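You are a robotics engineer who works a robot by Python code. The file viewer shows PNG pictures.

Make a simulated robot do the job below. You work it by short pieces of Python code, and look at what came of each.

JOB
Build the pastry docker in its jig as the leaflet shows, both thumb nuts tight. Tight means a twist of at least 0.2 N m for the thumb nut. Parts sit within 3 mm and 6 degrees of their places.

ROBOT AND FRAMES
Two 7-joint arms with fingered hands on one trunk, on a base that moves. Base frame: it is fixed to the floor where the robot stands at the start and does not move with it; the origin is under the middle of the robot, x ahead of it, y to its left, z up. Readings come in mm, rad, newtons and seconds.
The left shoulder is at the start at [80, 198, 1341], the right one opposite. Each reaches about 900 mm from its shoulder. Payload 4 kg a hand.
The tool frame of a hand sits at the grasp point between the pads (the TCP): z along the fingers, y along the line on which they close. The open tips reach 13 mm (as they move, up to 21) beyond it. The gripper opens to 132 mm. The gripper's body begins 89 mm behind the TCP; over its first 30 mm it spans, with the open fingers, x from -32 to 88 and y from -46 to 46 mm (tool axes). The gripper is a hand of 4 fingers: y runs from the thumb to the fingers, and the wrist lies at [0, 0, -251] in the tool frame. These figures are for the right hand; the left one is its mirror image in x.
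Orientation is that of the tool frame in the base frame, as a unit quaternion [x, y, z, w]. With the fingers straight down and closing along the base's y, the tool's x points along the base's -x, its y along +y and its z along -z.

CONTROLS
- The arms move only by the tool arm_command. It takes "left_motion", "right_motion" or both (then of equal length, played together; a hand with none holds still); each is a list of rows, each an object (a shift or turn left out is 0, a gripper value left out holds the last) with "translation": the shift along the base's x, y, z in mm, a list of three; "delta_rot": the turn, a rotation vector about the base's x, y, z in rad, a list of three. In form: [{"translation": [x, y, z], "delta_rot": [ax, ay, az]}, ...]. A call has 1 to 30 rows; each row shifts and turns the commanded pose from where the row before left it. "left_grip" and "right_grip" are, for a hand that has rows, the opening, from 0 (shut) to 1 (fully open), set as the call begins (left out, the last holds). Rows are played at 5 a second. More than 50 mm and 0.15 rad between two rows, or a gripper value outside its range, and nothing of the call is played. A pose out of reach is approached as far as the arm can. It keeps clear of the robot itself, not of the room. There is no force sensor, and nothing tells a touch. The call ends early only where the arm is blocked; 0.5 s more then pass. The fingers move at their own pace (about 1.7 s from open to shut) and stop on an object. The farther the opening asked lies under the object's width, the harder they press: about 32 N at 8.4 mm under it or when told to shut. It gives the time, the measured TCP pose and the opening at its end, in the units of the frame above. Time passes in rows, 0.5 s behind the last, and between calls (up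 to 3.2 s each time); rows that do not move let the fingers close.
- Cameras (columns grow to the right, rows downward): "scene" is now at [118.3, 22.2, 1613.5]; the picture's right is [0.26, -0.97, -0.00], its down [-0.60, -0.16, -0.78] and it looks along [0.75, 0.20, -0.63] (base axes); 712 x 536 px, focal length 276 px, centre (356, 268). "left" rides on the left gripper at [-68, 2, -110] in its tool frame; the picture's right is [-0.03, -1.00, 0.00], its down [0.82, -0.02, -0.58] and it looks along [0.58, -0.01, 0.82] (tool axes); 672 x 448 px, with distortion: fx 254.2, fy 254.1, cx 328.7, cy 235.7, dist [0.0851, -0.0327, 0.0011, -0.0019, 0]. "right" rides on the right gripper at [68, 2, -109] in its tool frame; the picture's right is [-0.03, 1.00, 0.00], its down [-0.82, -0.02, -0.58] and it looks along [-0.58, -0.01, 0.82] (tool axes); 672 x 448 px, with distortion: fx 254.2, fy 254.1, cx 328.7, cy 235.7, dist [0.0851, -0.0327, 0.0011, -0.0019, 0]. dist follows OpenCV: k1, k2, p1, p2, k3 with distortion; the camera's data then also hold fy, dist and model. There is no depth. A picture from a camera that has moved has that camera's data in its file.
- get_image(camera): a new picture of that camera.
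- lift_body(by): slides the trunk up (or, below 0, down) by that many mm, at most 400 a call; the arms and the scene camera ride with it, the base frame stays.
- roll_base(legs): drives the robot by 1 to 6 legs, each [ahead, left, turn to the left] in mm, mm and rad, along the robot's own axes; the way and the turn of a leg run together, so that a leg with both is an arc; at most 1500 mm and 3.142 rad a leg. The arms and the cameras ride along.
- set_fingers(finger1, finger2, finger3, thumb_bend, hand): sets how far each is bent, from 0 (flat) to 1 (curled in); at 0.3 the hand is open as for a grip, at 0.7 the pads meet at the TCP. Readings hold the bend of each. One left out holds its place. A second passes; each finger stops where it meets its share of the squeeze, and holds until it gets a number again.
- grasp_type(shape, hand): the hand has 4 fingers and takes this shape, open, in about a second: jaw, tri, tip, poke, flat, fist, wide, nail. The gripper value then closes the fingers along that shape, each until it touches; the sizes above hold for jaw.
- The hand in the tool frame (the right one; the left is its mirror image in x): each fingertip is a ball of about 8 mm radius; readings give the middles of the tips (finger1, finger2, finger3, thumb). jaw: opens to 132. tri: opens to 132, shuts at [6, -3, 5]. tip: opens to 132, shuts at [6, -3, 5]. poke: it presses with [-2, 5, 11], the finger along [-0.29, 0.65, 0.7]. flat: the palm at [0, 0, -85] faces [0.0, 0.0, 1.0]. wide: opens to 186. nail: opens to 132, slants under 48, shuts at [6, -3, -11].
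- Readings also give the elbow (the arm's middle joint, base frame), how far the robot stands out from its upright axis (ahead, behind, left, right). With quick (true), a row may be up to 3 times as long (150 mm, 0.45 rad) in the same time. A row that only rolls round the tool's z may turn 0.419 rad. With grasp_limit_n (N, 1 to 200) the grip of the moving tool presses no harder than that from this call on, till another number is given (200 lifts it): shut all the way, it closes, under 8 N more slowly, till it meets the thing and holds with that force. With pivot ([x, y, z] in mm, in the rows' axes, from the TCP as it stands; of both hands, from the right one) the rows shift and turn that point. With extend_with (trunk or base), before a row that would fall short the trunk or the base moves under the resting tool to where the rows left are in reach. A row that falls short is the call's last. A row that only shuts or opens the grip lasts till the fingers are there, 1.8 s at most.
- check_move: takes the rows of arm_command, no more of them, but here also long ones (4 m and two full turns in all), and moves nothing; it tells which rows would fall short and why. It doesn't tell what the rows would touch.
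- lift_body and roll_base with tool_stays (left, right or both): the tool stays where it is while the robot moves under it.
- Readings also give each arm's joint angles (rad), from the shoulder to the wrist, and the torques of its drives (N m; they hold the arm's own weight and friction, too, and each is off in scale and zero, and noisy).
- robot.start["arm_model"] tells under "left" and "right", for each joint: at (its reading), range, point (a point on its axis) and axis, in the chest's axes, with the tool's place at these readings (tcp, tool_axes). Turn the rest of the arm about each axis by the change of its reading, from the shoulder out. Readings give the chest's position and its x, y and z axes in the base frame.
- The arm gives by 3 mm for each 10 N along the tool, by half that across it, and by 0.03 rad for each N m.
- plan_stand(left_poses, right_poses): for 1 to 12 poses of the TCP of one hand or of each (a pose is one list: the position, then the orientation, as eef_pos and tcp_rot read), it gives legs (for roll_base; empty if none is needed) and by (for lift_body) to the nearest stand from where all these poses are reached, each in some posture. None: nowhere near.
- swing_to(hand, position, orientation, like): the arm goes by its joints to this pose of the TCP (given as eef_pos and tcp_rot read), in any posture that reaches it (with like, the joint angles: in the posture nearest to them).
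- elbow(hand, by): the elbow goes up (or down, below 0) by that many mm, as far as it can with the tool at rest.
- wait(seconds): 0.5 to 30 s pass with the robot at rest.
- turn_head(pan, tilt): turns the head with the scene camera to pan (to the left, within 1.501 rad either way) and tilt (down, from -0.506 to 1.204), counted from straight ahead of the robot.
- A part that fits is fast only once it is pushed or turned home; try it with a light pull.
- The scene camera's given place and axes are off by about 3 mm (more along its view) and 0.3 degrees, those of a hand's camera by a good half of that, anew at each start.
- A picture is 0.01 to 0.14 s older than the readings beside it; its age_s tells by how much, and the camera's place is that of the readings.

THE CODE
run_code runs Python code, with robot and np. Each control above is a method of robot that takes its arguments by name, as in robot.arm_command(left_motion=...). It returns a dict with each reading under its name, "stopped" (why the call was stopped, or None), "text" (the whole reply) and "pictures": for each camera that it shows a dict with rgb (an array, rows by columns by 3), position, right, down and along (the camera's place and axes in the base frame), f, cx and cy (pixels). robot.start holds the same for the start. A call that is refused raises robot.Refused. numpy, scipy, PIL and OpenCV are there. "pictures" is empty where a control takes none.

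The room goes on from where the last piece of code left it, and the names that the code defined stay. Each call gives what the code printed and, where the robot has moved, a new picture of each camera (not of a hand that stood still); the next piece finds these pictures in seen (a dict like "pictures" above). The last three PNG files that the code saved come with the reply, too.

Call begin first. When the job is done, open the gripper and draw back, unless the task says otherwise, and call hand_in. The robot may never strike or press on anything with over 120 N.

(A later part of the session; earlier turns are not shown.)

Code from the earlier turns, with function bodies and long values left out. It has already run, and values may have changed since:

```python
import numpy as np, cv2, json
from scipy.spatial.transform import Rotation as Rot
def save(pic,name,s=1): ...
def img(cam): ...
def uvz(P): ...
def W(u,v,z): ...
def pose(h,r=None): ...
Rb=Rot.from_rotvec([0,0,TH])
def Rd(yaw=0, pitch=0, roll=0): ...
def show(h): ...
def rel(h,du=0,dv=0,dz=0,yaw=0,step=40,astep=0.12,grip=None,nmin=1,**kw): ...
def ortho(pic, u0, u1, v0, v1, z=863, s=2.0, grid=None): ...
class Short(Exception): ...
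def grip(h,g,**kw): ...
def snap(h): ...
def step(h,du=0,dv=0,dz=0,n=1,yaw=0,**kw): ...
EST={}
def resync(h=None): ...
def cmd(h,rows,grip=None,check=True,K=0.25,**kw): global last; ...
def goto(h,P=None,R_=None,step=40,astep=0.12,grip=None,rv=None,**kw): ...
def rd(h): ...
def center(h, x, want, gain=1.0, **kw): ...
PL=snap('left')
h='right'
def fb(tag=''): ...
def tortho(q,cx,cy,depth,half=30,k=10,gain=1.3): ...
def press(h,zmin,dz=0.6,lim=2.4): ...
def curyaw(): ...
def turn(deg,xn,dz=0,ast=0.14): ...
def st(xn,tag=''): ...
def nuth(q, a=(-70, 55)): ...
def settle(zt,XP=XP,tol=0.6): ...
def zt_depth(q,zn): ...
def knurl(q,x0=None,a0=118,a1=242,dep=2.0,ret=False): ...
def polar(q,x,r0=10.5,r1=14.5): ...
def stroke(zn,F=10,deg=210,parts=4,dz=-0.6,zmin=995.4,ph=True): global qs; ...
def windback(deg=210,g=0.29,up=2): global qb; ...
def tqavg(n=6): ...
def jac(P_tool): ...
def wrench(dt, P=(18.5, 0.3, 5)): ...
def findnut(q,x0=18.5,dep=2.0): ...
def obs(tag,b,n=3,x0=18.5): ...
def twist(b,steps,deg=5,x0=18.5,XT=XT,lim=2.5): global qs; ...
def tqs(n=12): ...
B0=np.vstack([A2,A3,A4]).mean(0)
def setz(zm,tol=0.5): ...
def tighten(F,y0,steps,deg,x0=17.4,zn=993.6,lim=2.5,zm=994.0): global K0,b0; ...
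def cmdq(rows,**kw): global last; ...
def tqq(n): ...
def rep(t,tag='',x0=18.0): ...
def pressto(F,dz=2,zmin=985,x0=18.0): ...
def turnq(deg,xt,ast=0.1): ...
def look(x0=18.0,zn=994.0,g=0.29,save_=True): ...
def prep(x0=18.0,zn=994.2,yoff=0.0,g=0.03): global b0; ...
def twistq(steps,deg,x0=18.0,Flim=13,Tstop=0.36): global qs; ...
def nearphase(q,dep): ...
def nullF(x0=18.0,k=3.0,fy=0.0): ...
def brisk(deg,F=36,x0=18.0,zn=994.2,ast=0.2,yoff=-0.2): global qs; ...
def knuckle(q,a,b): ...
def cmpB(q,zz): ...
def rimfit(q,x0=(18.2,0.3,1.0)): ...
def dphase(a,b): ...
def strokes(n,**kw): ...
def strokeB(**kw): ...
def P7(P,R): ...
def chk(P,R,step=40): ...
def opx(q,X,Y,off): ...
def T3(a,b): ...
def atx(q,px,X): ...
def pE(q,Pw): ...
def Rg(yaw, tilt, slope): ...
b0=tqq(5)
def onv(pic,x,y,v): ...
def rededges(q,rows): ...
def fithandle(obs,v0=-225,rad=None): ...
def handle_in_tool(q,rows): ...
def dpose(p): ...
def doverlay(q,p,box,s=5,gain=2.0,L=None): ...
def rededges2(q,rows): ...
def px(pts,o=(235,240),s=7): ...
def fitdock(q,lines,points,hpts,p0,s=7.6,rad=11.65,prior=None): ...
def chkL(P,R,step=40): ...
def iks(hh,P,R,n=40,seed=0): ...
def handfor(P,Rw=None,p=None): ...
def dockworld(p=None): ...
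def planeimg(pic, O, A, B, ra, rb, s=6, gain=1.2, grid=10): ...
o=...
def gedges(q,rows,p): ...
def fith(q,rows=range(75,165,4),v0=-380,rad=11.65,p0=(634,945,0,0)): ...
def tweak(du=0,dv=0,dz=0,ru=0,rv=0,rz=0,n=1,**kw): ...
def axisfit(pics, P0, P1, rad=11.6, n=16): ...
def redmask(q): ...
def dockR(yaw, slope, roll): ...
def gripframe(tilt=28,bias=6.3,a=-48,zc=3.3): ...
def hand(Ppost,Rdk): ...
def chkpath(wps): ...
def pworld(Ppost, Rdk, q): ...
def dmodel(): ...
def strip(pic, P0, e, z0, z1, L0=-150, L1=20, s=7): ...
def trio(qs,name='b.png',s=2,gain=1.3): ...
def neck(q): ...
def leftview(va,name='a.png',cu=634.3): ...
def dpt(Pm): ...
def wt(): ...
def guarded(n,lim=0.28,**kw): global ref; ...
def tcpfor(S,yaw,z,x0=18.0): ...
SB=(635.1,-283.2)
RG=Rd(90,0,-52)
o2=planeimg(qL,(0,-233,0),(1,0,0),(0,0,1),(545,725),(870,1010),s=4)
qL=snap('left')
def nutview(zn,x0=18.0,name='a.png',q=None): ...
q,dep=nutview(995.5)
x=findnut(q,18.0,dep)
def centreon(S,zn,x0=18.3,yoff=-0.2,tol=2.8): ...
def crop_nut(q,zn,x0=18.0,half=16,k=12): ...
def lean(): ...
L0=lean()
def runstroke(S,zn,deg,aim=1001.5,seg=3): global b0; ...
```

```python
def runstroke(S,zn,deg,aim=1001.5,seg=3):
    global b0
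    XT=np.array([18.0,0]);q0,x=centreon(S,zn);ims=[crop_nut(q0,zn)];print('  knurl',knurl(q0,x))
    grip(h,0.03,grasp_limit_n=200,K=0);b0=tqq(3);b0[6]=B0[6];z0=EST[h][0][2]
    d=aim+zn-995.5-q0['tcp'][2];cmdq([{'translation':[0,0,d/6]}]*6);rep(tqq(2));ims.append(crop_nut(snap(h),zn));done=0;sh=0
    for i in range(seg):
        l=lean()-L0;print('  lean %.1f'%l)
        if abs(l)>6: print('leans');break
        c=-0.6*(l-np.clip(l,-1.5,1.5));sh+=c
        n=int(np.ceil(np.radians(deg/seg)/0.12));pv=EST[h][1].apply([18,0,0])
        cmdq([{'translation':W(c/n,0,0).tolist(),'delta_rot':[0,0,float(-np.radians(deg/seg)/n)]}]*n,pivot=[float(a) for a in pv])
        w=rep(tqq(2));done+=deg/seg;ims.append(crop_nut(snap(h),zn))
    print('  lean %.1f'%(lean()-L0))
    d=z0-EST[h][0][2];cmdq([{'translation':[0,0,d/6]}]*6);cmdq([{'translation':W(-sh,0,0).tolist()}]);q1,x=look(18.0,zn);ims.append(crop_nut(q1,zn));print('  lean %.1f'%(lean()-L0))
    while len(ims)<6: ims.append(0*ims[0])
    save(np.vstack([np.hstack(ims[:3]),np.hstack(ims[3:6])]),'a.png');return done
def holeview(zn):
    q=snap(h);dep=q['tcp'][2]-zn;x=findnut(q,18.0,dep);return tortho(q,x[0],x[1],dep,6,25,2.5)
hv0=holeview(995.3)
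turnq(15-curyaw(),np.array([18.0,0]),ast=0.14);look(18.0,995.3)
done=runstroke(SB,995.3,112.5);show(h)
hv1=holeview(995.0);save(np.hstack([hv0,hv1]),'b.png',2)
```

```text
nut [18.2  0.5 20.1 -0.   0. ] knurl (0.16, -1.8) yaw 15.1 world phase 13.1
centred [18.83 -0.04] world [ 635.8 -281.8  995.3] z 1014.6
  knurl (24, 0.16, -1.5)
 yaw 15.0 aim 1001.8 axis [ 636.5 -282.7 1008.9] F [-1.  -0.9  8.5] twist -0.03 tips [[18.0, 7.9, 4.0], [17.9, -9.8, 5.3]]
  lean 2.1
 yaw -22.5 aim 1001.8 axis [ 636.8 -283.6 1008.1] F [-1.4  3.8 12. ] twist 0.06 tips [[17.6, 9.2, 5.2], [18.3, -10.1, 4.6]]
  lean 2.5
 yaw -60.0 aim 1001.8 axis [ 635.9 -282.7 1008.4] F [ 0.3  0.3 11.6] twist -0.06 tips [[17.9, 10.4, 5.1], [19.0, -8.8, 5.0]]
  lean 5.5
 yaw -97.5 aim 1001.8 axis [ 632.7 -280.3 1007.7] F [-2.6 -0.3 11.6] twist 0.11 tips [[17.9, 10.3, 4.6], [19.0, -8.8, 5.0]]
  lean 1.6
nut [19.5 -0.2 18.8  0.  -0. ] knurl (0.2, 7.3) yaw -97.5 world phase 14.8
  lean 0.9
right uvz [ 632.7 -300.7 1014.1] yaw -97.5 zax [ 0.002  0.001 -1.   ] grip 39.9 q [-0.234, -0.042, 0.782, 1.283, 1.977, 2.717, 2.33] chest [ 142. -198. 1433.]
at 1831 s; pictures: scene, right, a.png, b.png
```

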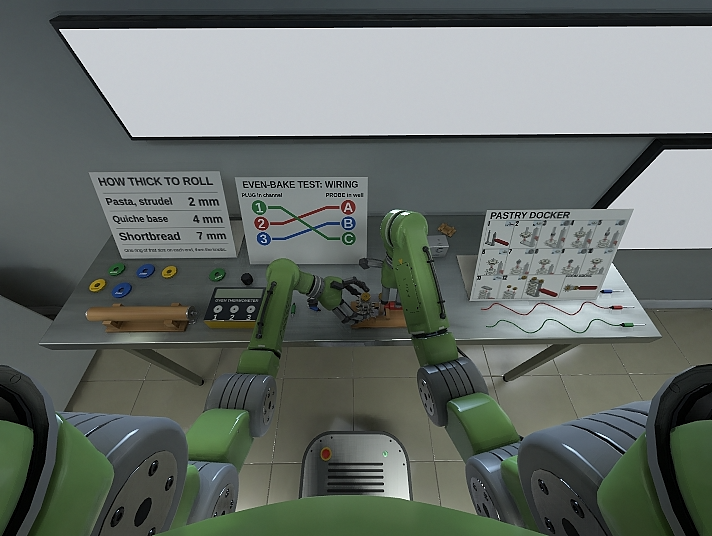

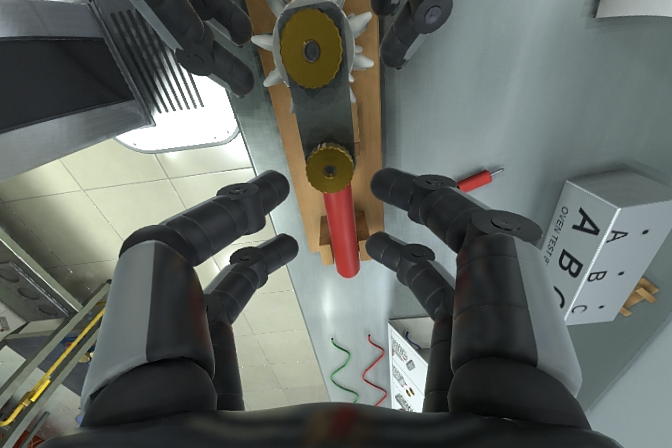

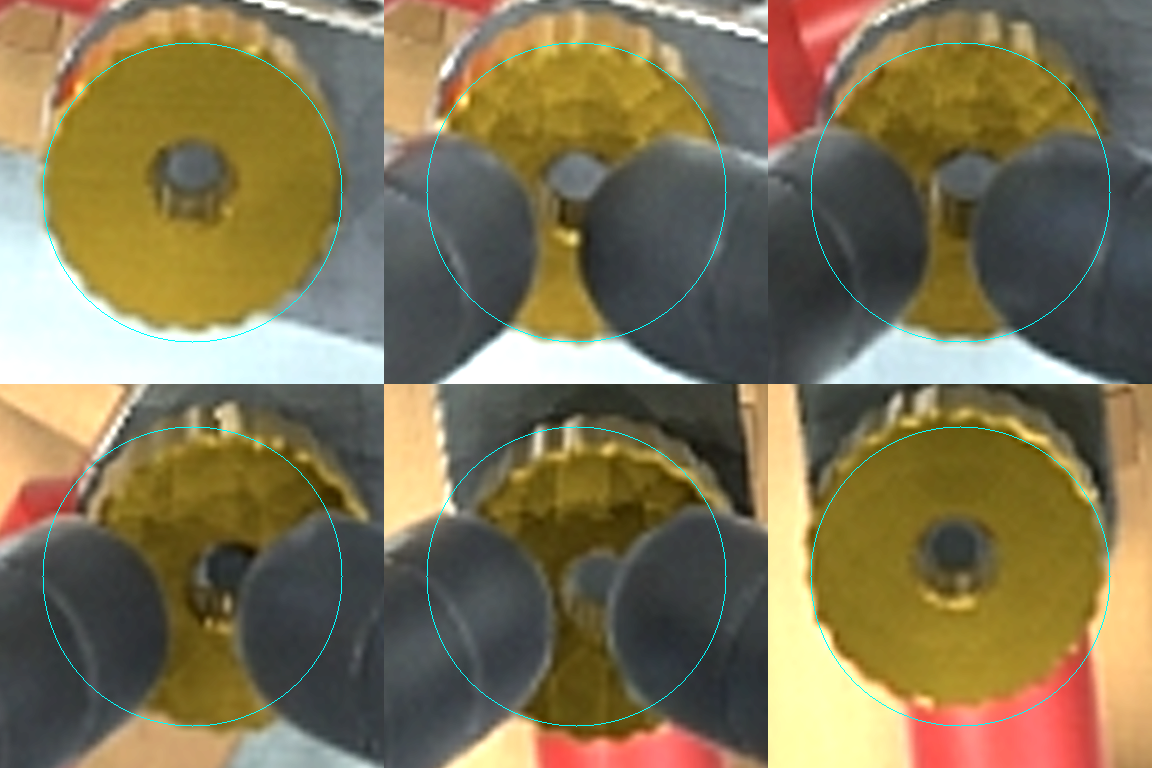

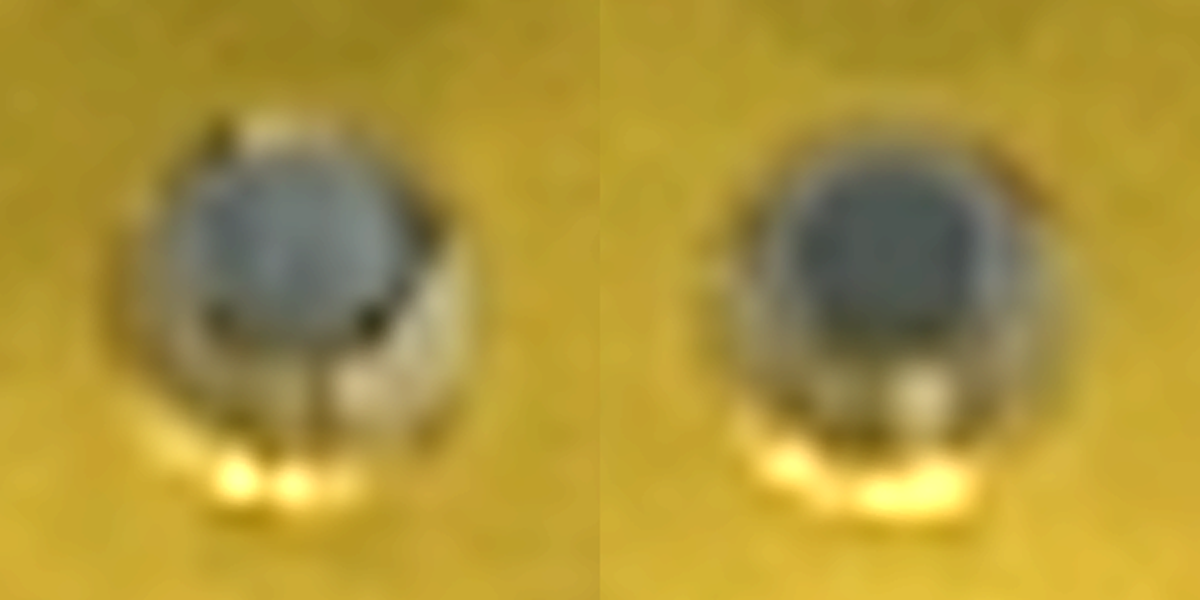

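```python
XT=np.array([18.0,0])
def phase(zn):
    q=snap(h);dep=q['tcp'][2]-zn;x=findnut(q,18.0,dep);k=knurl(q,x)
    M=(Rb.inv()*q['rot']).as_matrix();yw=np.degrees(np.arctan2(-M[1,0],-M[0,0]))
    return round(k[2],1),round((k[2]-yw)%15,1),k[1]
def pressstroke(S,zn,deg,aim,nstep=3,g=0.035,ast=0.14,yoff=-0.2):
    global b0
    q0,x=centreon(S,zn,yoff=yoff);ims=[crop_nut(q0,zn)];print('  phase hand, room',phase(zn),'yaw %.1f'%curyaw())
    grip(h,g,grasp_limit_n=200,K=0);b0=tqq(5);z0=EST[h][0][2];print('  q7 free',b0[6].round(3))
    d=aim+zn-995.5-q0['tcp'][2];cmdq([{'translation':[0,0,d/8]}]*8);rep(tqq(3));ims.append(crop_nut(snap(h),zn));done=0
    for i in range(nstep):
        l=lean()-L0;print('  lean %.1f'%l)
        if abs(l)>5: print('leans');break
        t1=turnq(-deg/nstep,XT,ast=ast);t2=tqq(2);w=rep((t1+2*t2)/3);print('   q7',(t1-b0)[6].round(2),(t2-b0)[6].round(2));done+=deg/nstep;ims.append(crop_nut(snap(h),zn))
    print('  lean %.1f'%(lean()-L0))
    d=z0-EST[h][0][2];cmdq([{'translation':[0,0,d/8]}]*8);grip(h,0.29,K=0);print('  phase hand, room',phase(zn),'yaw %.1f'%curyaw());ims.append(crop_nut(snap(h),zn));print('  lean %.1f'%(lean()-L0))
    while len(ims)<6: ims.append(0*ims[0])
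    save(np.vstack([np.hstack(ims[:3]),np.hstack(ims[3:6])]),'a.png');return done
turnq(-75-curyaw(),XT,ast=0.14)
pressstroke(SB,995.5,22.5,994.0)
```

```text
centred [18.25 -1.1 ] world [ 635.  -281.3  995.5] z 1014.7
  phase hand, room (-1.1, np.float64(13.9), 0.18) yaw -75.0
  q7 free -0.098
 yaw -75.0 aim 994.5 axis [ 634.1 -282.1 1005.2] F [ 1.8  8.9 23.7] twist 0.04 tips [[18.5, 4.2, 2.0], [17.9, -7.5, 1.2]]
  lean 5.9
leans
  lean 5.9
  phase hand, room (-1.0, np.float64(13.9), 0.13) yaw -75.0
  lean 1.7
at 1846 s; pictures: scene, right, a.png
```

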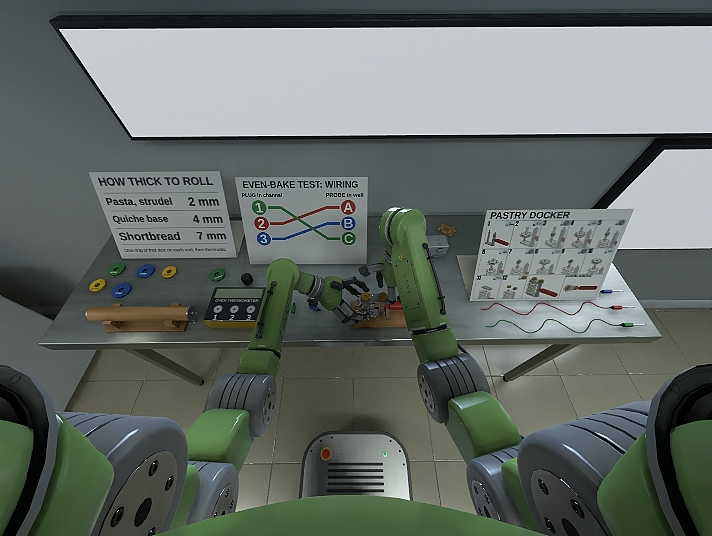

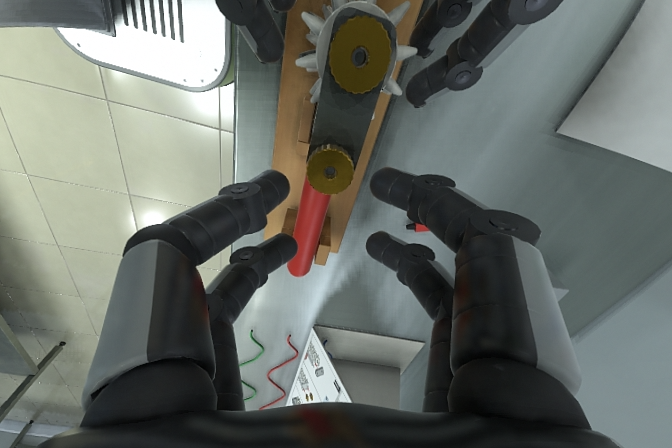

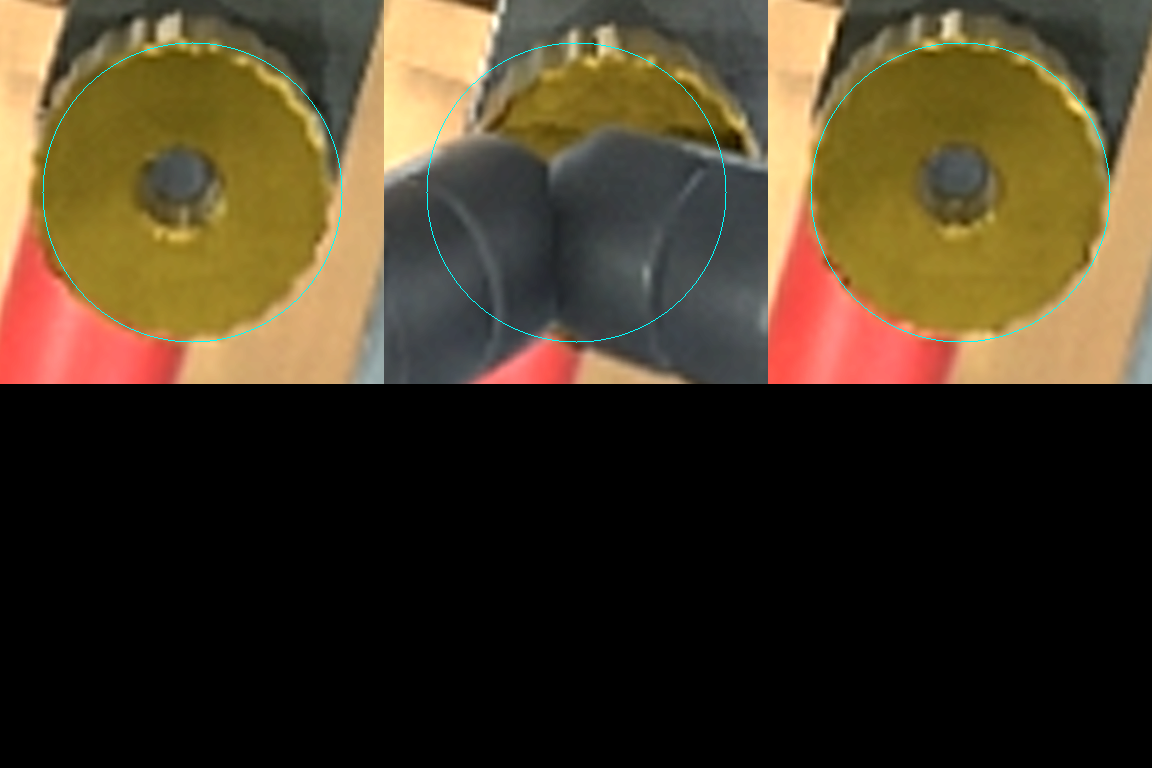

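```python
resync()
rel(h,dz=30,step=15)
grip('left',1.0,K=0);last=robot.wait(seconds=0.5)
goto('left',(636,-150,955),RG,step=15)
goto('left',(636,-110,1010),Rd(90,0,-70),step=15,astep=0.08);show('left')
zl=EST['left'][1].apply([0,0,1])
for sg in (1,-1):
    print(sg,robot.check_move(left_motion=[{'delta_rot':(sg*zl*np.pi/10).tolist()}]*10)['text'][:200])
RH=Rd(90,0,-82)*Rot.from_euler('z',180,degrees=True);print((Rb.inv()*RH).as_matrix().round(2))
for m,q_,pts in iks('left',(635,-278,940),RH,n=15)[:3]: print(round(m,2),q_.round(2),pts[3].round(),pts[4].round(),pts[5].round())
```

```text
left uvz [ 637.4 -112.2 1009.7] yaw 89.9 zax [ 0.003 -0.942 -0.337] grip 132.0 q [0.304, -0.059, 0.84, 0.658, 1.993, -2.253, -2.56] chest [ 143. -197. 1432.]
1 left hand would fall short: row 3, 4, 5, 6, 7, 8, 9, 10 (row 3: joint 7 at its end (1 is at the shoulder); short by 1.0 mm and 0.227 rad; another posture of the arm reaches the last pose; with extend_
-1 every row is in reach
left fingertips at the last pose, as now bent (base frame): [[658.0, 296.0, 1025.0], [650.0, 307.0, 991.0], [528.0, 224.0, 991.0], [535.0, 213.0, 1024.0]]
[[ 0.    1.   -0.  ]
 [ 0.14 -0.   -0.99]
 [-0.99  0.   -0.14]]
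0.63 [-0.06  0.28  0.18  0.68  2.01 -1.74  0.11] [ 374.  -11. 1136.] [ 447.  -16. 1062.] [635. -29. 975.]
0.52 [-0.06  0.32  0.07  0.77  2.01 -1.75  0.13] [ 371.  -11. 1131.] [ 446.  -16. 1059.] [635. -29. 975.]
at 1852 s; pictures: scene, right, left
```

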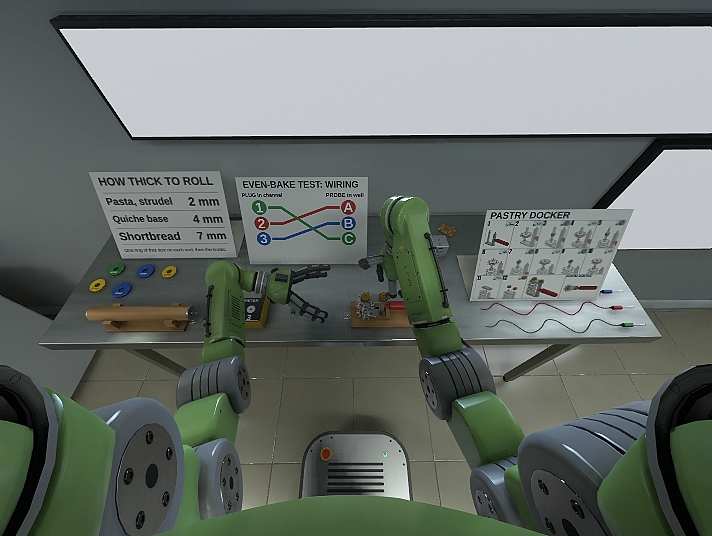

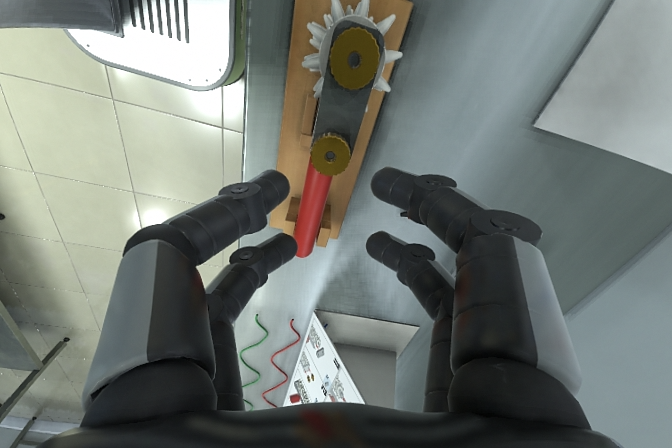

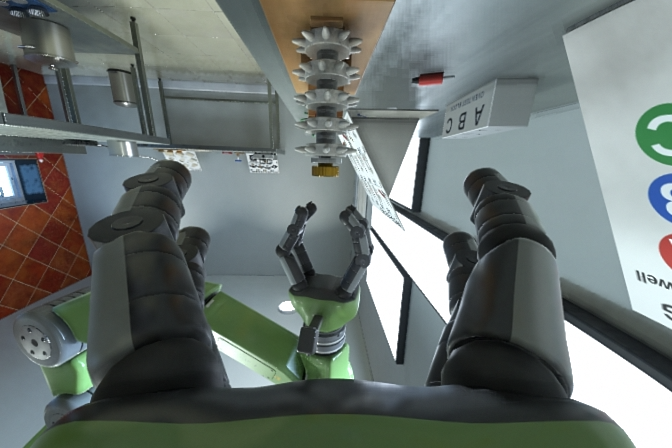

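```python
cmd('left',[{'delta_rot':(-zl*np.pi/12).tolist()}]*12);show('left')
goto('left',(636,-170,990),RH,step=15,astep=0.06)
goto('left',(635,-215,962),RH,step=12)
goto('left',(635,-255,945),RH,step=10);show('left')
qL=snap('left');save(qL,'b.png',2)
q=snap(h);save(q,'a.png',2)
```

```text
left uvz [ 636.3 -110.7 1010.8] yaw -90.2 zax [-0.006 -0.94  -0.341] grip 132.0 q [0.304, -0.115, 1.199, 0.237, 1.92, -2.185, 0.426] chest [ 141. -196. 1422.]
left uvz [ 635.5 -255.8  945.1] yaw -88.9 zax [-0.002 -0.99  -0.141] grip 132.0 q [-0.005, 0.077, 0.756, 0.241, 2.016, -1.801, 0.072] chest [ 143. -197. 1413.]
at 1859 s; pictures: scene, left, b.png, a.png
```

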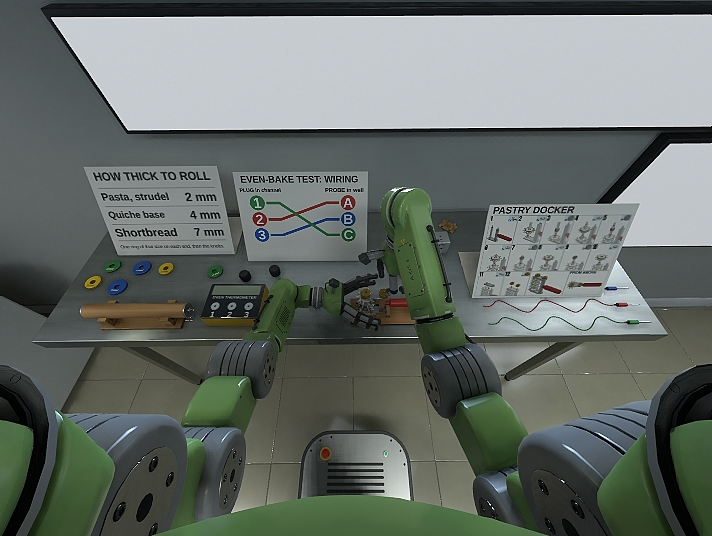

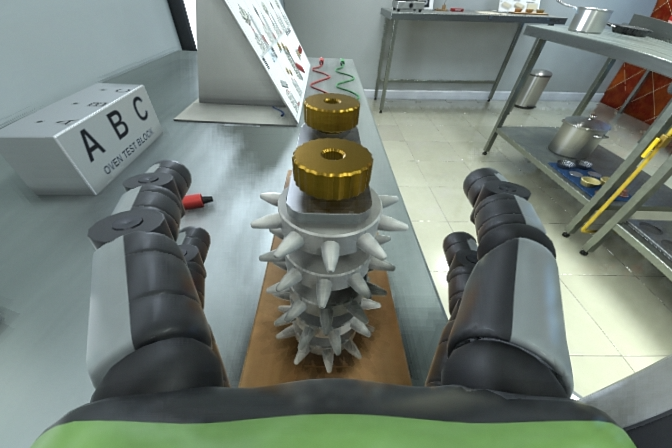

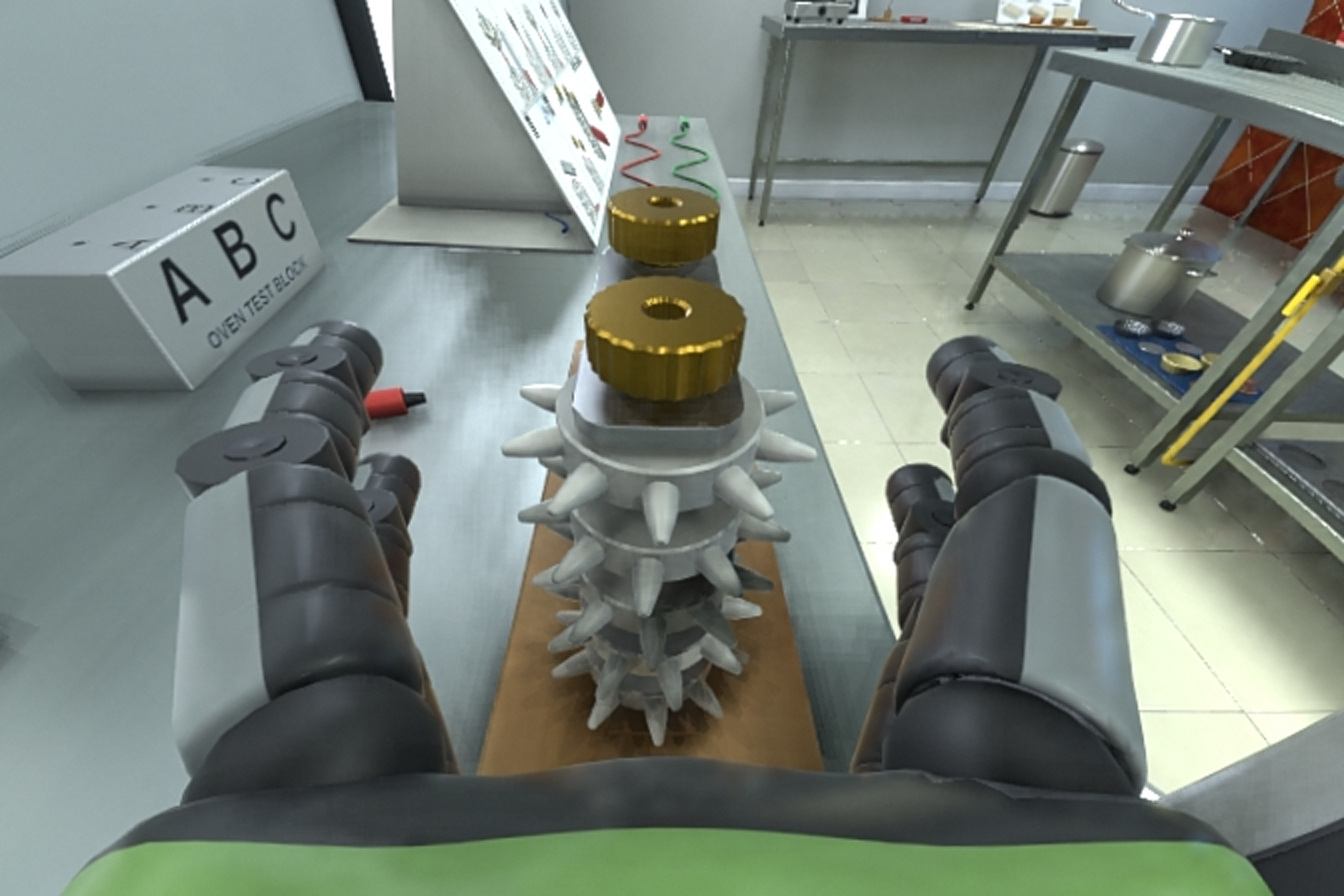

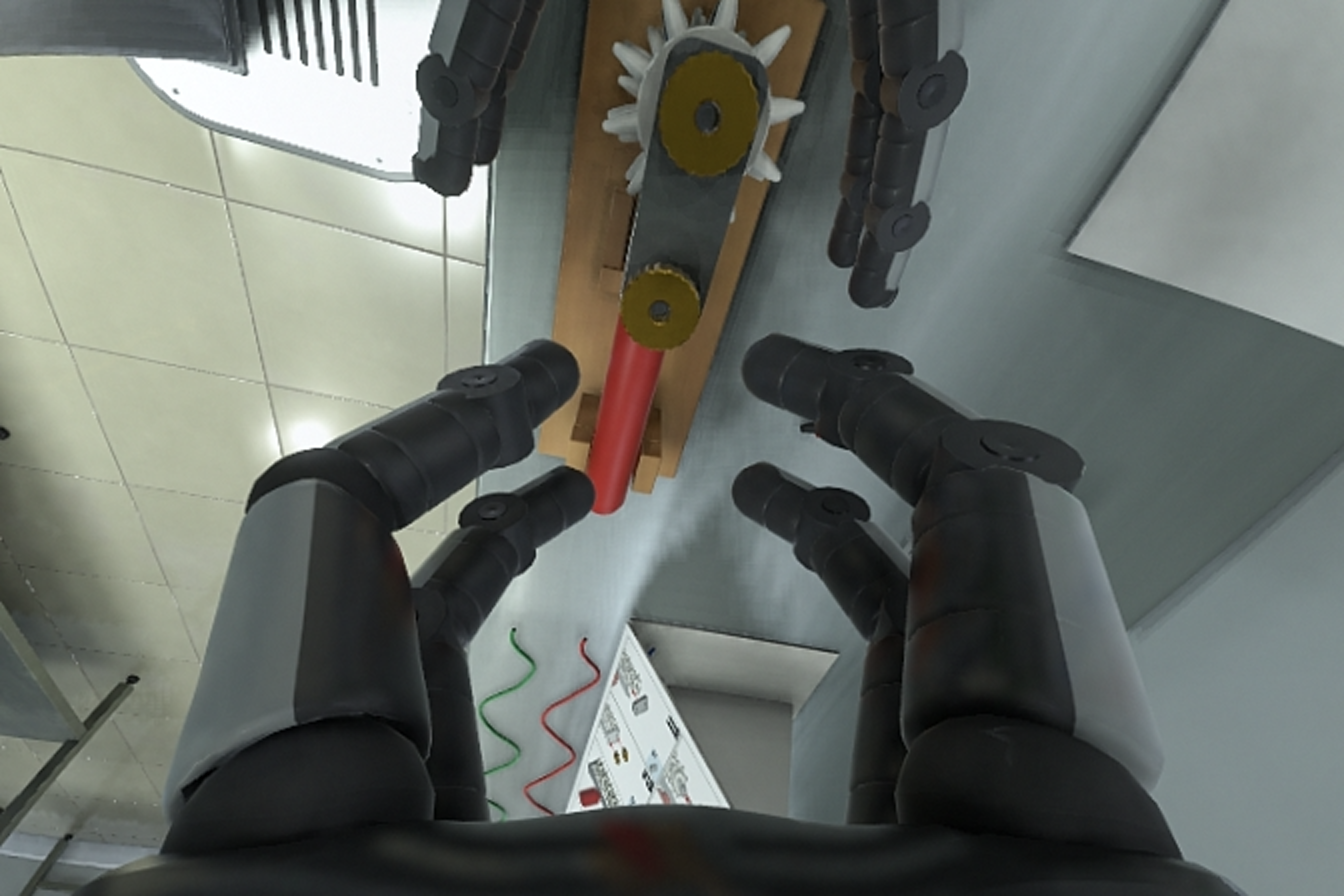

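```python
goto('left',(635,-277,940),RH,step=6)
for g in (0.7,0.45,0.3):
    grip('left',g,grasp_limit_n=5,K=0);last=robot.wait(seconds=0.4)
show('left');show(h)
PL,RLm=pose('left');tipsL=np.array([uvz(PL+RLm.apply(t)) for t in last['left_fingertips']]);print(tipsL.round(1))
q=snap(h);qL=snap('left');save(qL,'b.png',2)
o=ortho(q,575,695,-330,-210,z=957,s=7,grid=10).copy();o=np.clip(o*1.7,0,255).astype(np.uint8)
o2=np.clip(ortho(q,575,695,-330,-210,z=995.4,s=7,grid=10)*1.7,0,255).astype(np.uint8)
for t in tipsL:
    if t[2]>945: cv2.circle(o,(int((-210-t[1])*7),int((695-t[0])*7)),56,(0,255,255),1)
save(np.hstack([o,o2]),'a.png')
```

```text
Traceback (most recent call last):
  File "code261", line 3, in <module>
    grip('left',g,grasp_limit_n=5,K=0);last=robot.wait(seconds=0.4)
                                            ~~~~~~~~~~^^^^^^^^^^^^^
Refused: 0.4 is not a number from 0.5 to 30
at 1862 s; pictures: scene, left
```

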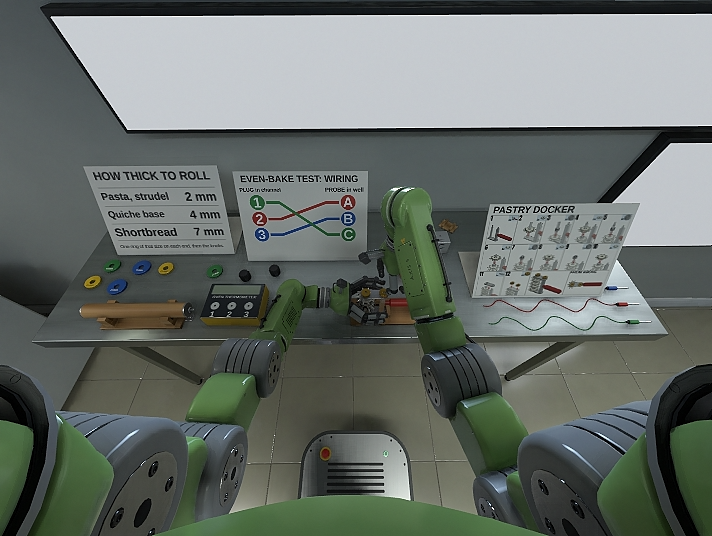

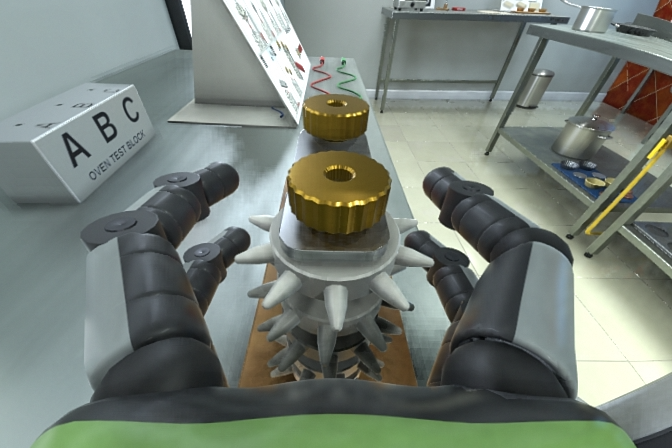

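```python
for g in (0.45,0.3):
    grip('left',g,grasp_limit_n=5,K=0);last=robot.wait(seconds=0.5)
show('left');show(h)
def topcheck():
    global q,qL,tipsL
    PL,RLm=pose('left');tipsL=np.array([uvz(PL+RLm.apply(t)) for t in last['left_fingertips']]);print(tipsL.round(1))
    q=snap(h);qL=snap('left');save(qL,'b.png',2)
    o=np.clip(ortho(q,580,690,-320,-200,z=957,s=6,grid=10)*1.7,0,255).astype(np.uint8)
    o2=np.clip(ortho(q,580,690,-320,-200,z=995.4,s=6,grid=10)*1.7,0,255).astype(np.uint8)
    for t in tipsL:
        if t[2]>945: cv2.circle(o,(int((-200-t[1])*6),int((690-t[0])*6)),48,(0,255,255),1)
    save(np.hstack([o,o2]),'a.png')
topcheck()
```

```text
left uvz [ 636.3 -277.8  940.7] yaw -89.4 zax [-0.003 -0.99  -0.141] grip 40.3 q [-0.056, 0.106, 0.717, 0.241, 2.012, -1.74, 0.038] chest [ 142. -198. 1412.]
right uvz [ 639.  -298.2 1046.1] yaw -74.9 zax [ 0.006 -0.001 -1.   ] grip 37.4 q [-0.237, -0.155, 1.232, 0.944, 1.991, 2.704, 1.955] chest [ 142. -198. 1412.]
[[ 663.6 -285.3  957.4]
 [ 664.3 -280.5  922.2]
 [ 608.4 -280.   922.5]
 [ 608.  -285.5  958.5]]
at 1865 s; pictures: scene, left, b.png, a.png
```

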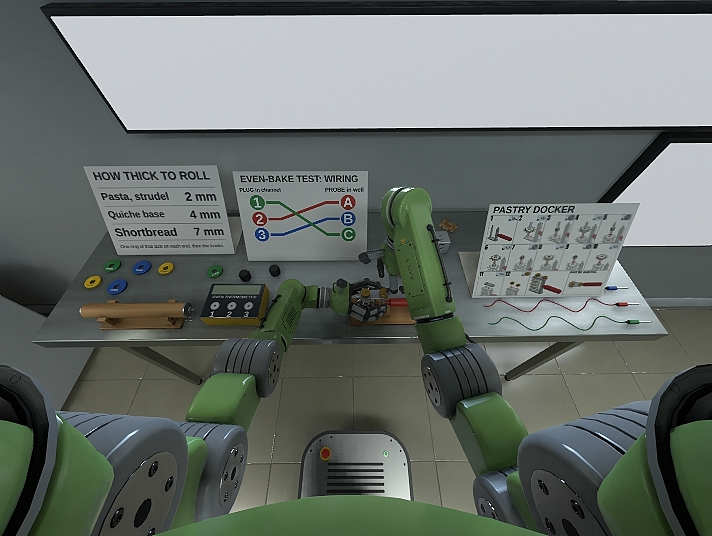

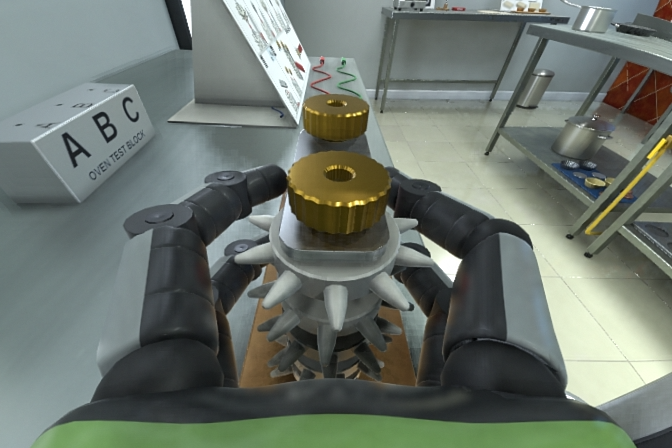

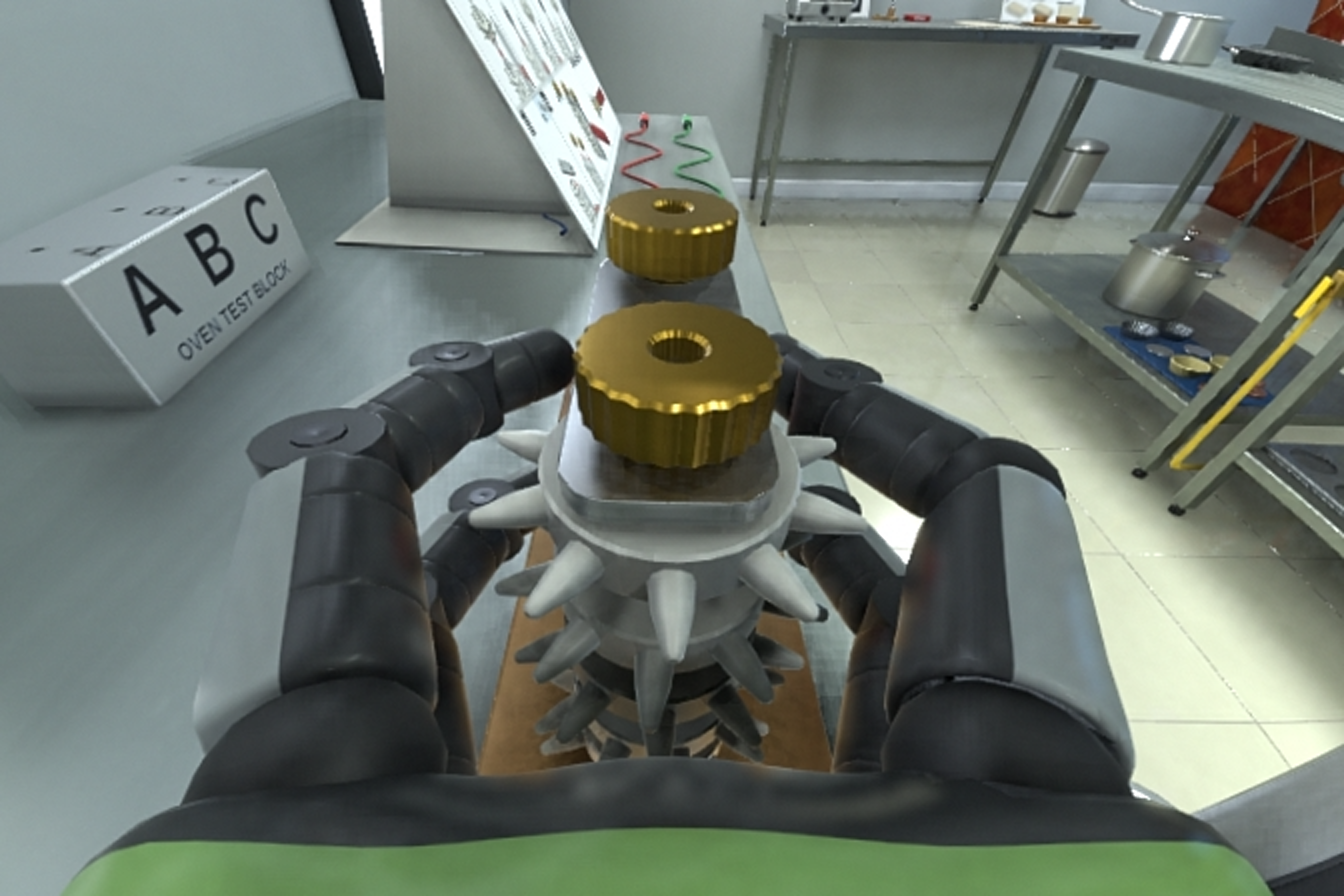

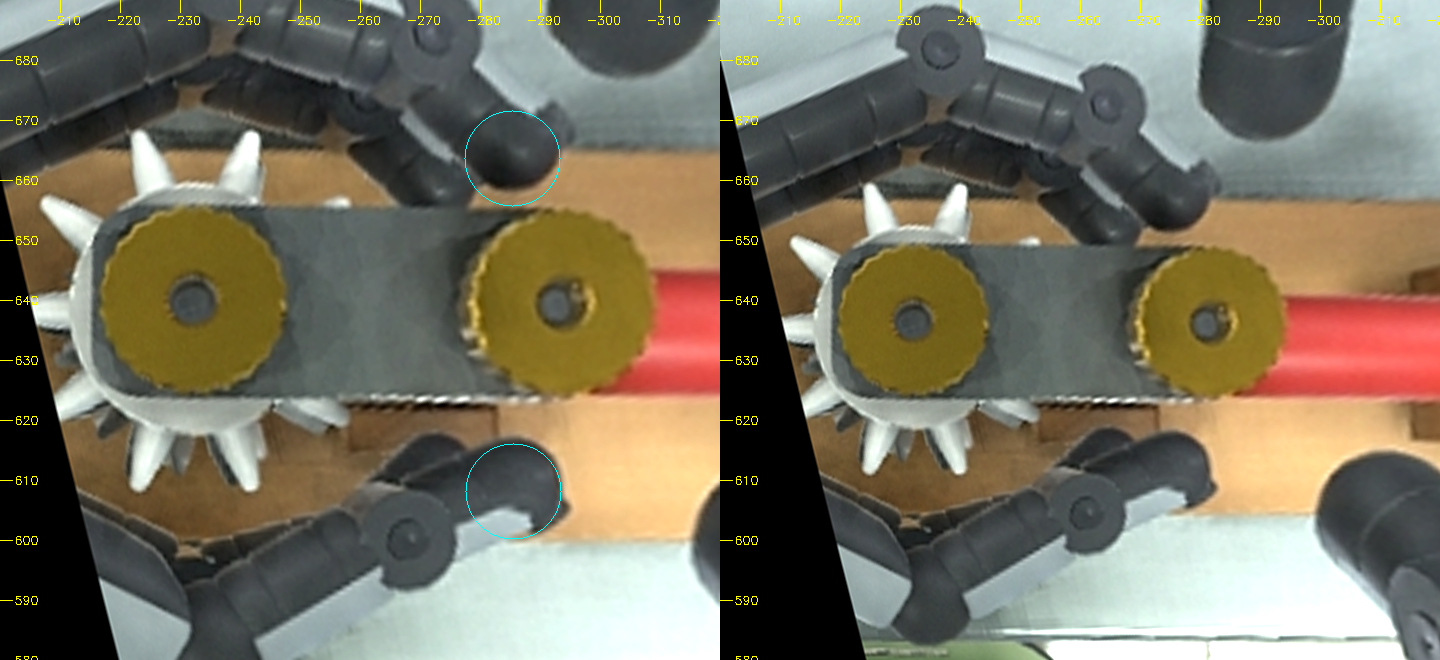

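```python
step('left',du=-1.8,dv=1.2,K=0)
grip('left',0.17,grasp_limit_n=5,K=0);last=robot.wait(seconds=0.5);rd('left')
qL0=snap('left');tqL0=np.array(last['left_joint torques'])
cmd('left',[{"translation":[0,0,0]}],0.0,check=False,K=0,grasp_limit_n=6);last=robot.wait(seconds=1.0);rd('left')
cmd('left',[{"translation":[0,0,0]}]*3,0.0,check=False,K=0,grasp_limit_n=26);rd('left')
topcheck()
save(np.hstack([qL0['rgb'][70:330,230:440],qL['rgb'][70:330,230:440]]),'b.png',3)
```

```text
meas [ 635.1 -275.3  941. ] aim [ 633.6 -276.1  940.2] tq [-0.52, 10.16, 11.44, 4.45, 0.92, -0.02, -0.24] w 21.2 tips [19.3, 5.9, 19.2, 5.0, -19.6, 5.6, -18.7, 4.8]
meas [ 634.9 -277.   941. ] aim [ 633.6 -276.1  940.2] tq [-0.67, 9.27, 10.81, 4.1, 0.68, -0.32, -0.24] w 10.6 tips [13.3, 4.5, 13.5, 5.3, -11.9, 5.5, -13.7, 5.3]
meas [ 634.7 -277.5  940.9] aim [ 633.6 -276.1  940.2] tq [-0.16, 9.18, 11.42, 4.55, 0.73, -0.15, -0.24] w 9.3 tips [11.7, 4.9, 12.6, 5.1, -11.2, 4.9, -10.7, 3.5]
[[ 646.5 -284.9  957.9]
 [ 647.3 -279.9  922.1]
 [ 623.5 -279.8  922.5]
 [ 624.1 -283.4  957.6]]
at 1871 s; pictures: scene, left, a.png, b.png
```

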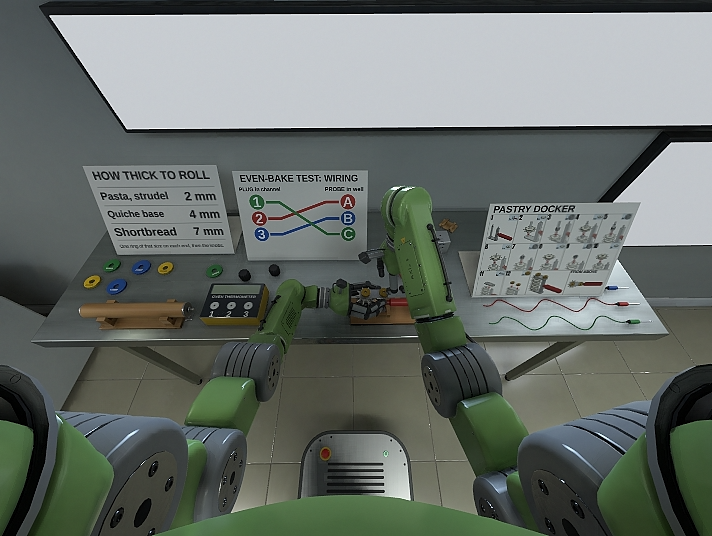

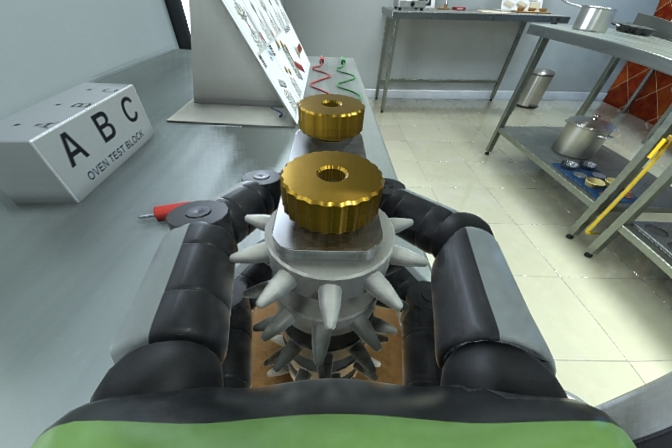

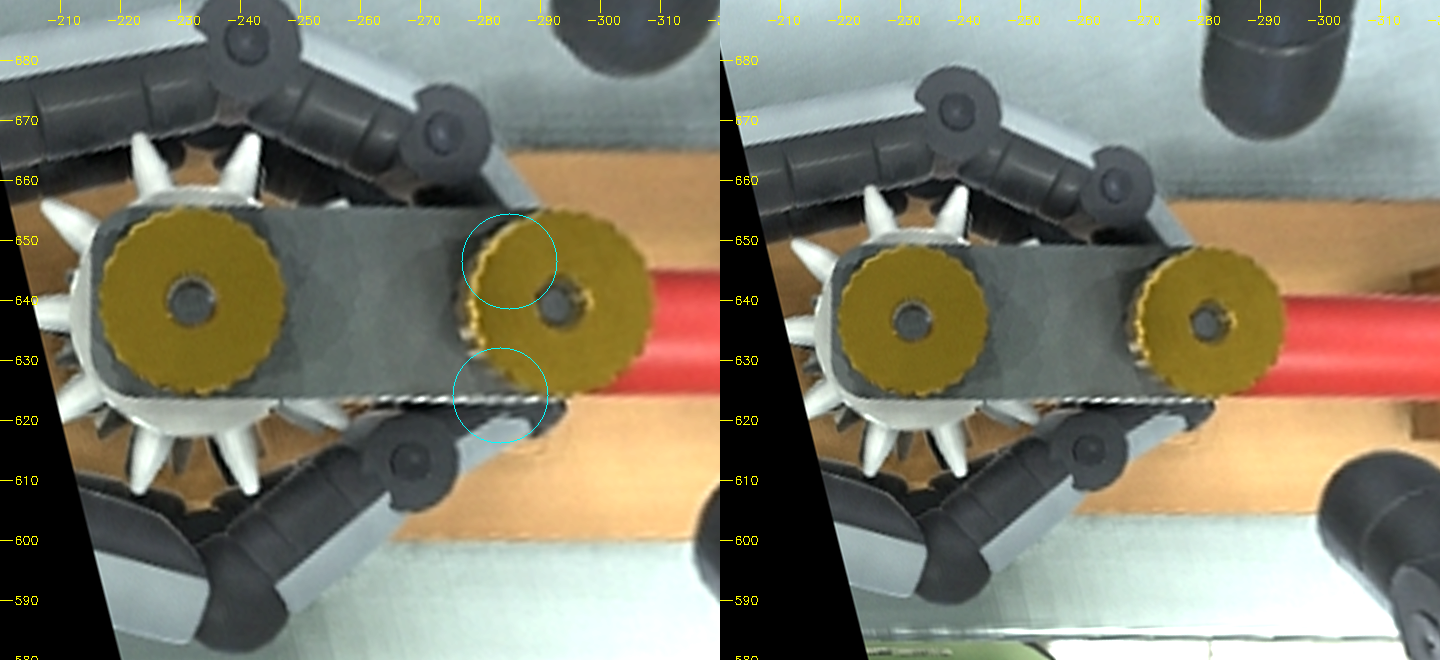

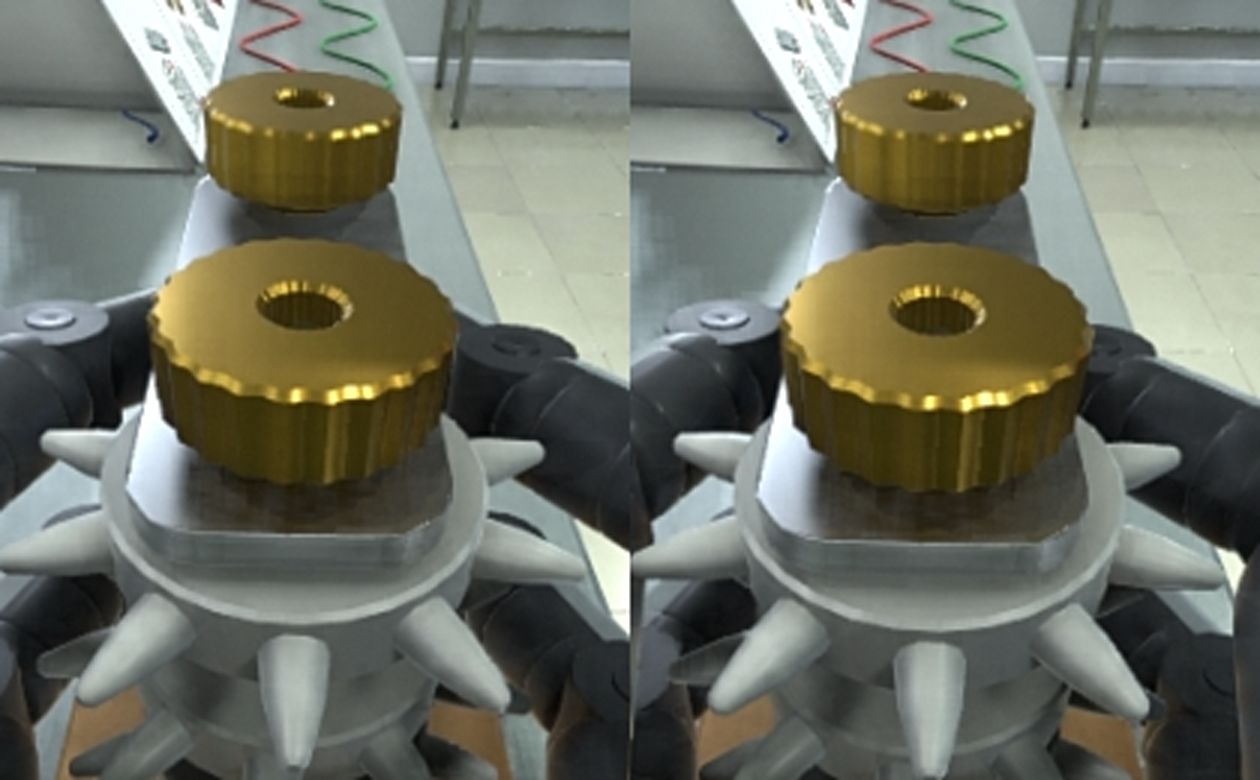

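```python
step('left',dz=-1.5,K=0);rd('left');step('left',dz=-1.0,K=0);rd('left')
resync(h)
SB=(635.8,-282.2)
print(chk(tcpfor(SB,-30,997),Rd(-30)))
goto(h,tcpfor(SB,-30,1016),Rd(-30),step=10,astep=0.1,grip=0.29)
step(h,n=1,K=0)
q0,x=centreon(SB,995.5,x0=18.2,yoff=0.0)
d=996.8-q0['tcp'][2];cmdq([{'translation':[0,0,d/4]}]*4);step(h,n=1,K=0);rd(h)
q,dep=nutview(995.5);print(dep,findnut(q,18.0,dep));qL=snap('left');save(qL['rgb'][20:260,200:470],'b.png',4)
```

```text
meas [ 635.2 -276.7  941. ] aim [ 633.6 -276.1  938.7] tq [0.25, 8.43, 9.25, 3.01, -0.05, -0.27, -0.26] w 9.3 tips [11.7, 4.9, 12.6, 5.1, -11.2, 4.9, -11.1, 3.9]
meas [ 635.4 -276.7  940.9] aim [ 633.6 -276.1  937.7] tq [0.54, 7.62, 8.36, 2.83, -0.63, -0.03, -0.25] w 9.3 tips [11.7, 4.9, 12.6, 5.1, -11.2, 4.9, -11.1, 3.9]
every row is in reach
right fingertips at the last pose, as now bent (base frame): [[683.0, 149.0, 991.0], [718.0, 152.0, 991.0], [722.0, 98.0, 991.0], [686.0, 95.0, 990.0]]
centred [17.72  0.41] world [ 636.  -280.7  995.5] z 1015.0
meas [ 651.2 -290.1  996.6] aim [ 652.3 -290.7  997.2] tq [-1.35, 8.82, 10.06, 11.65, -0.19, -0.15, -0.04] w 37.4 tips [27.1, 4.3, 27.3, 5.5, -27.1, 5.0, -27.1, 6.3]
1.1000000000000227 [17.586 -0.115  1.1   -0.    -0.   ]
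at 1879 s; pictures: scene, right, a.png, b.png
```

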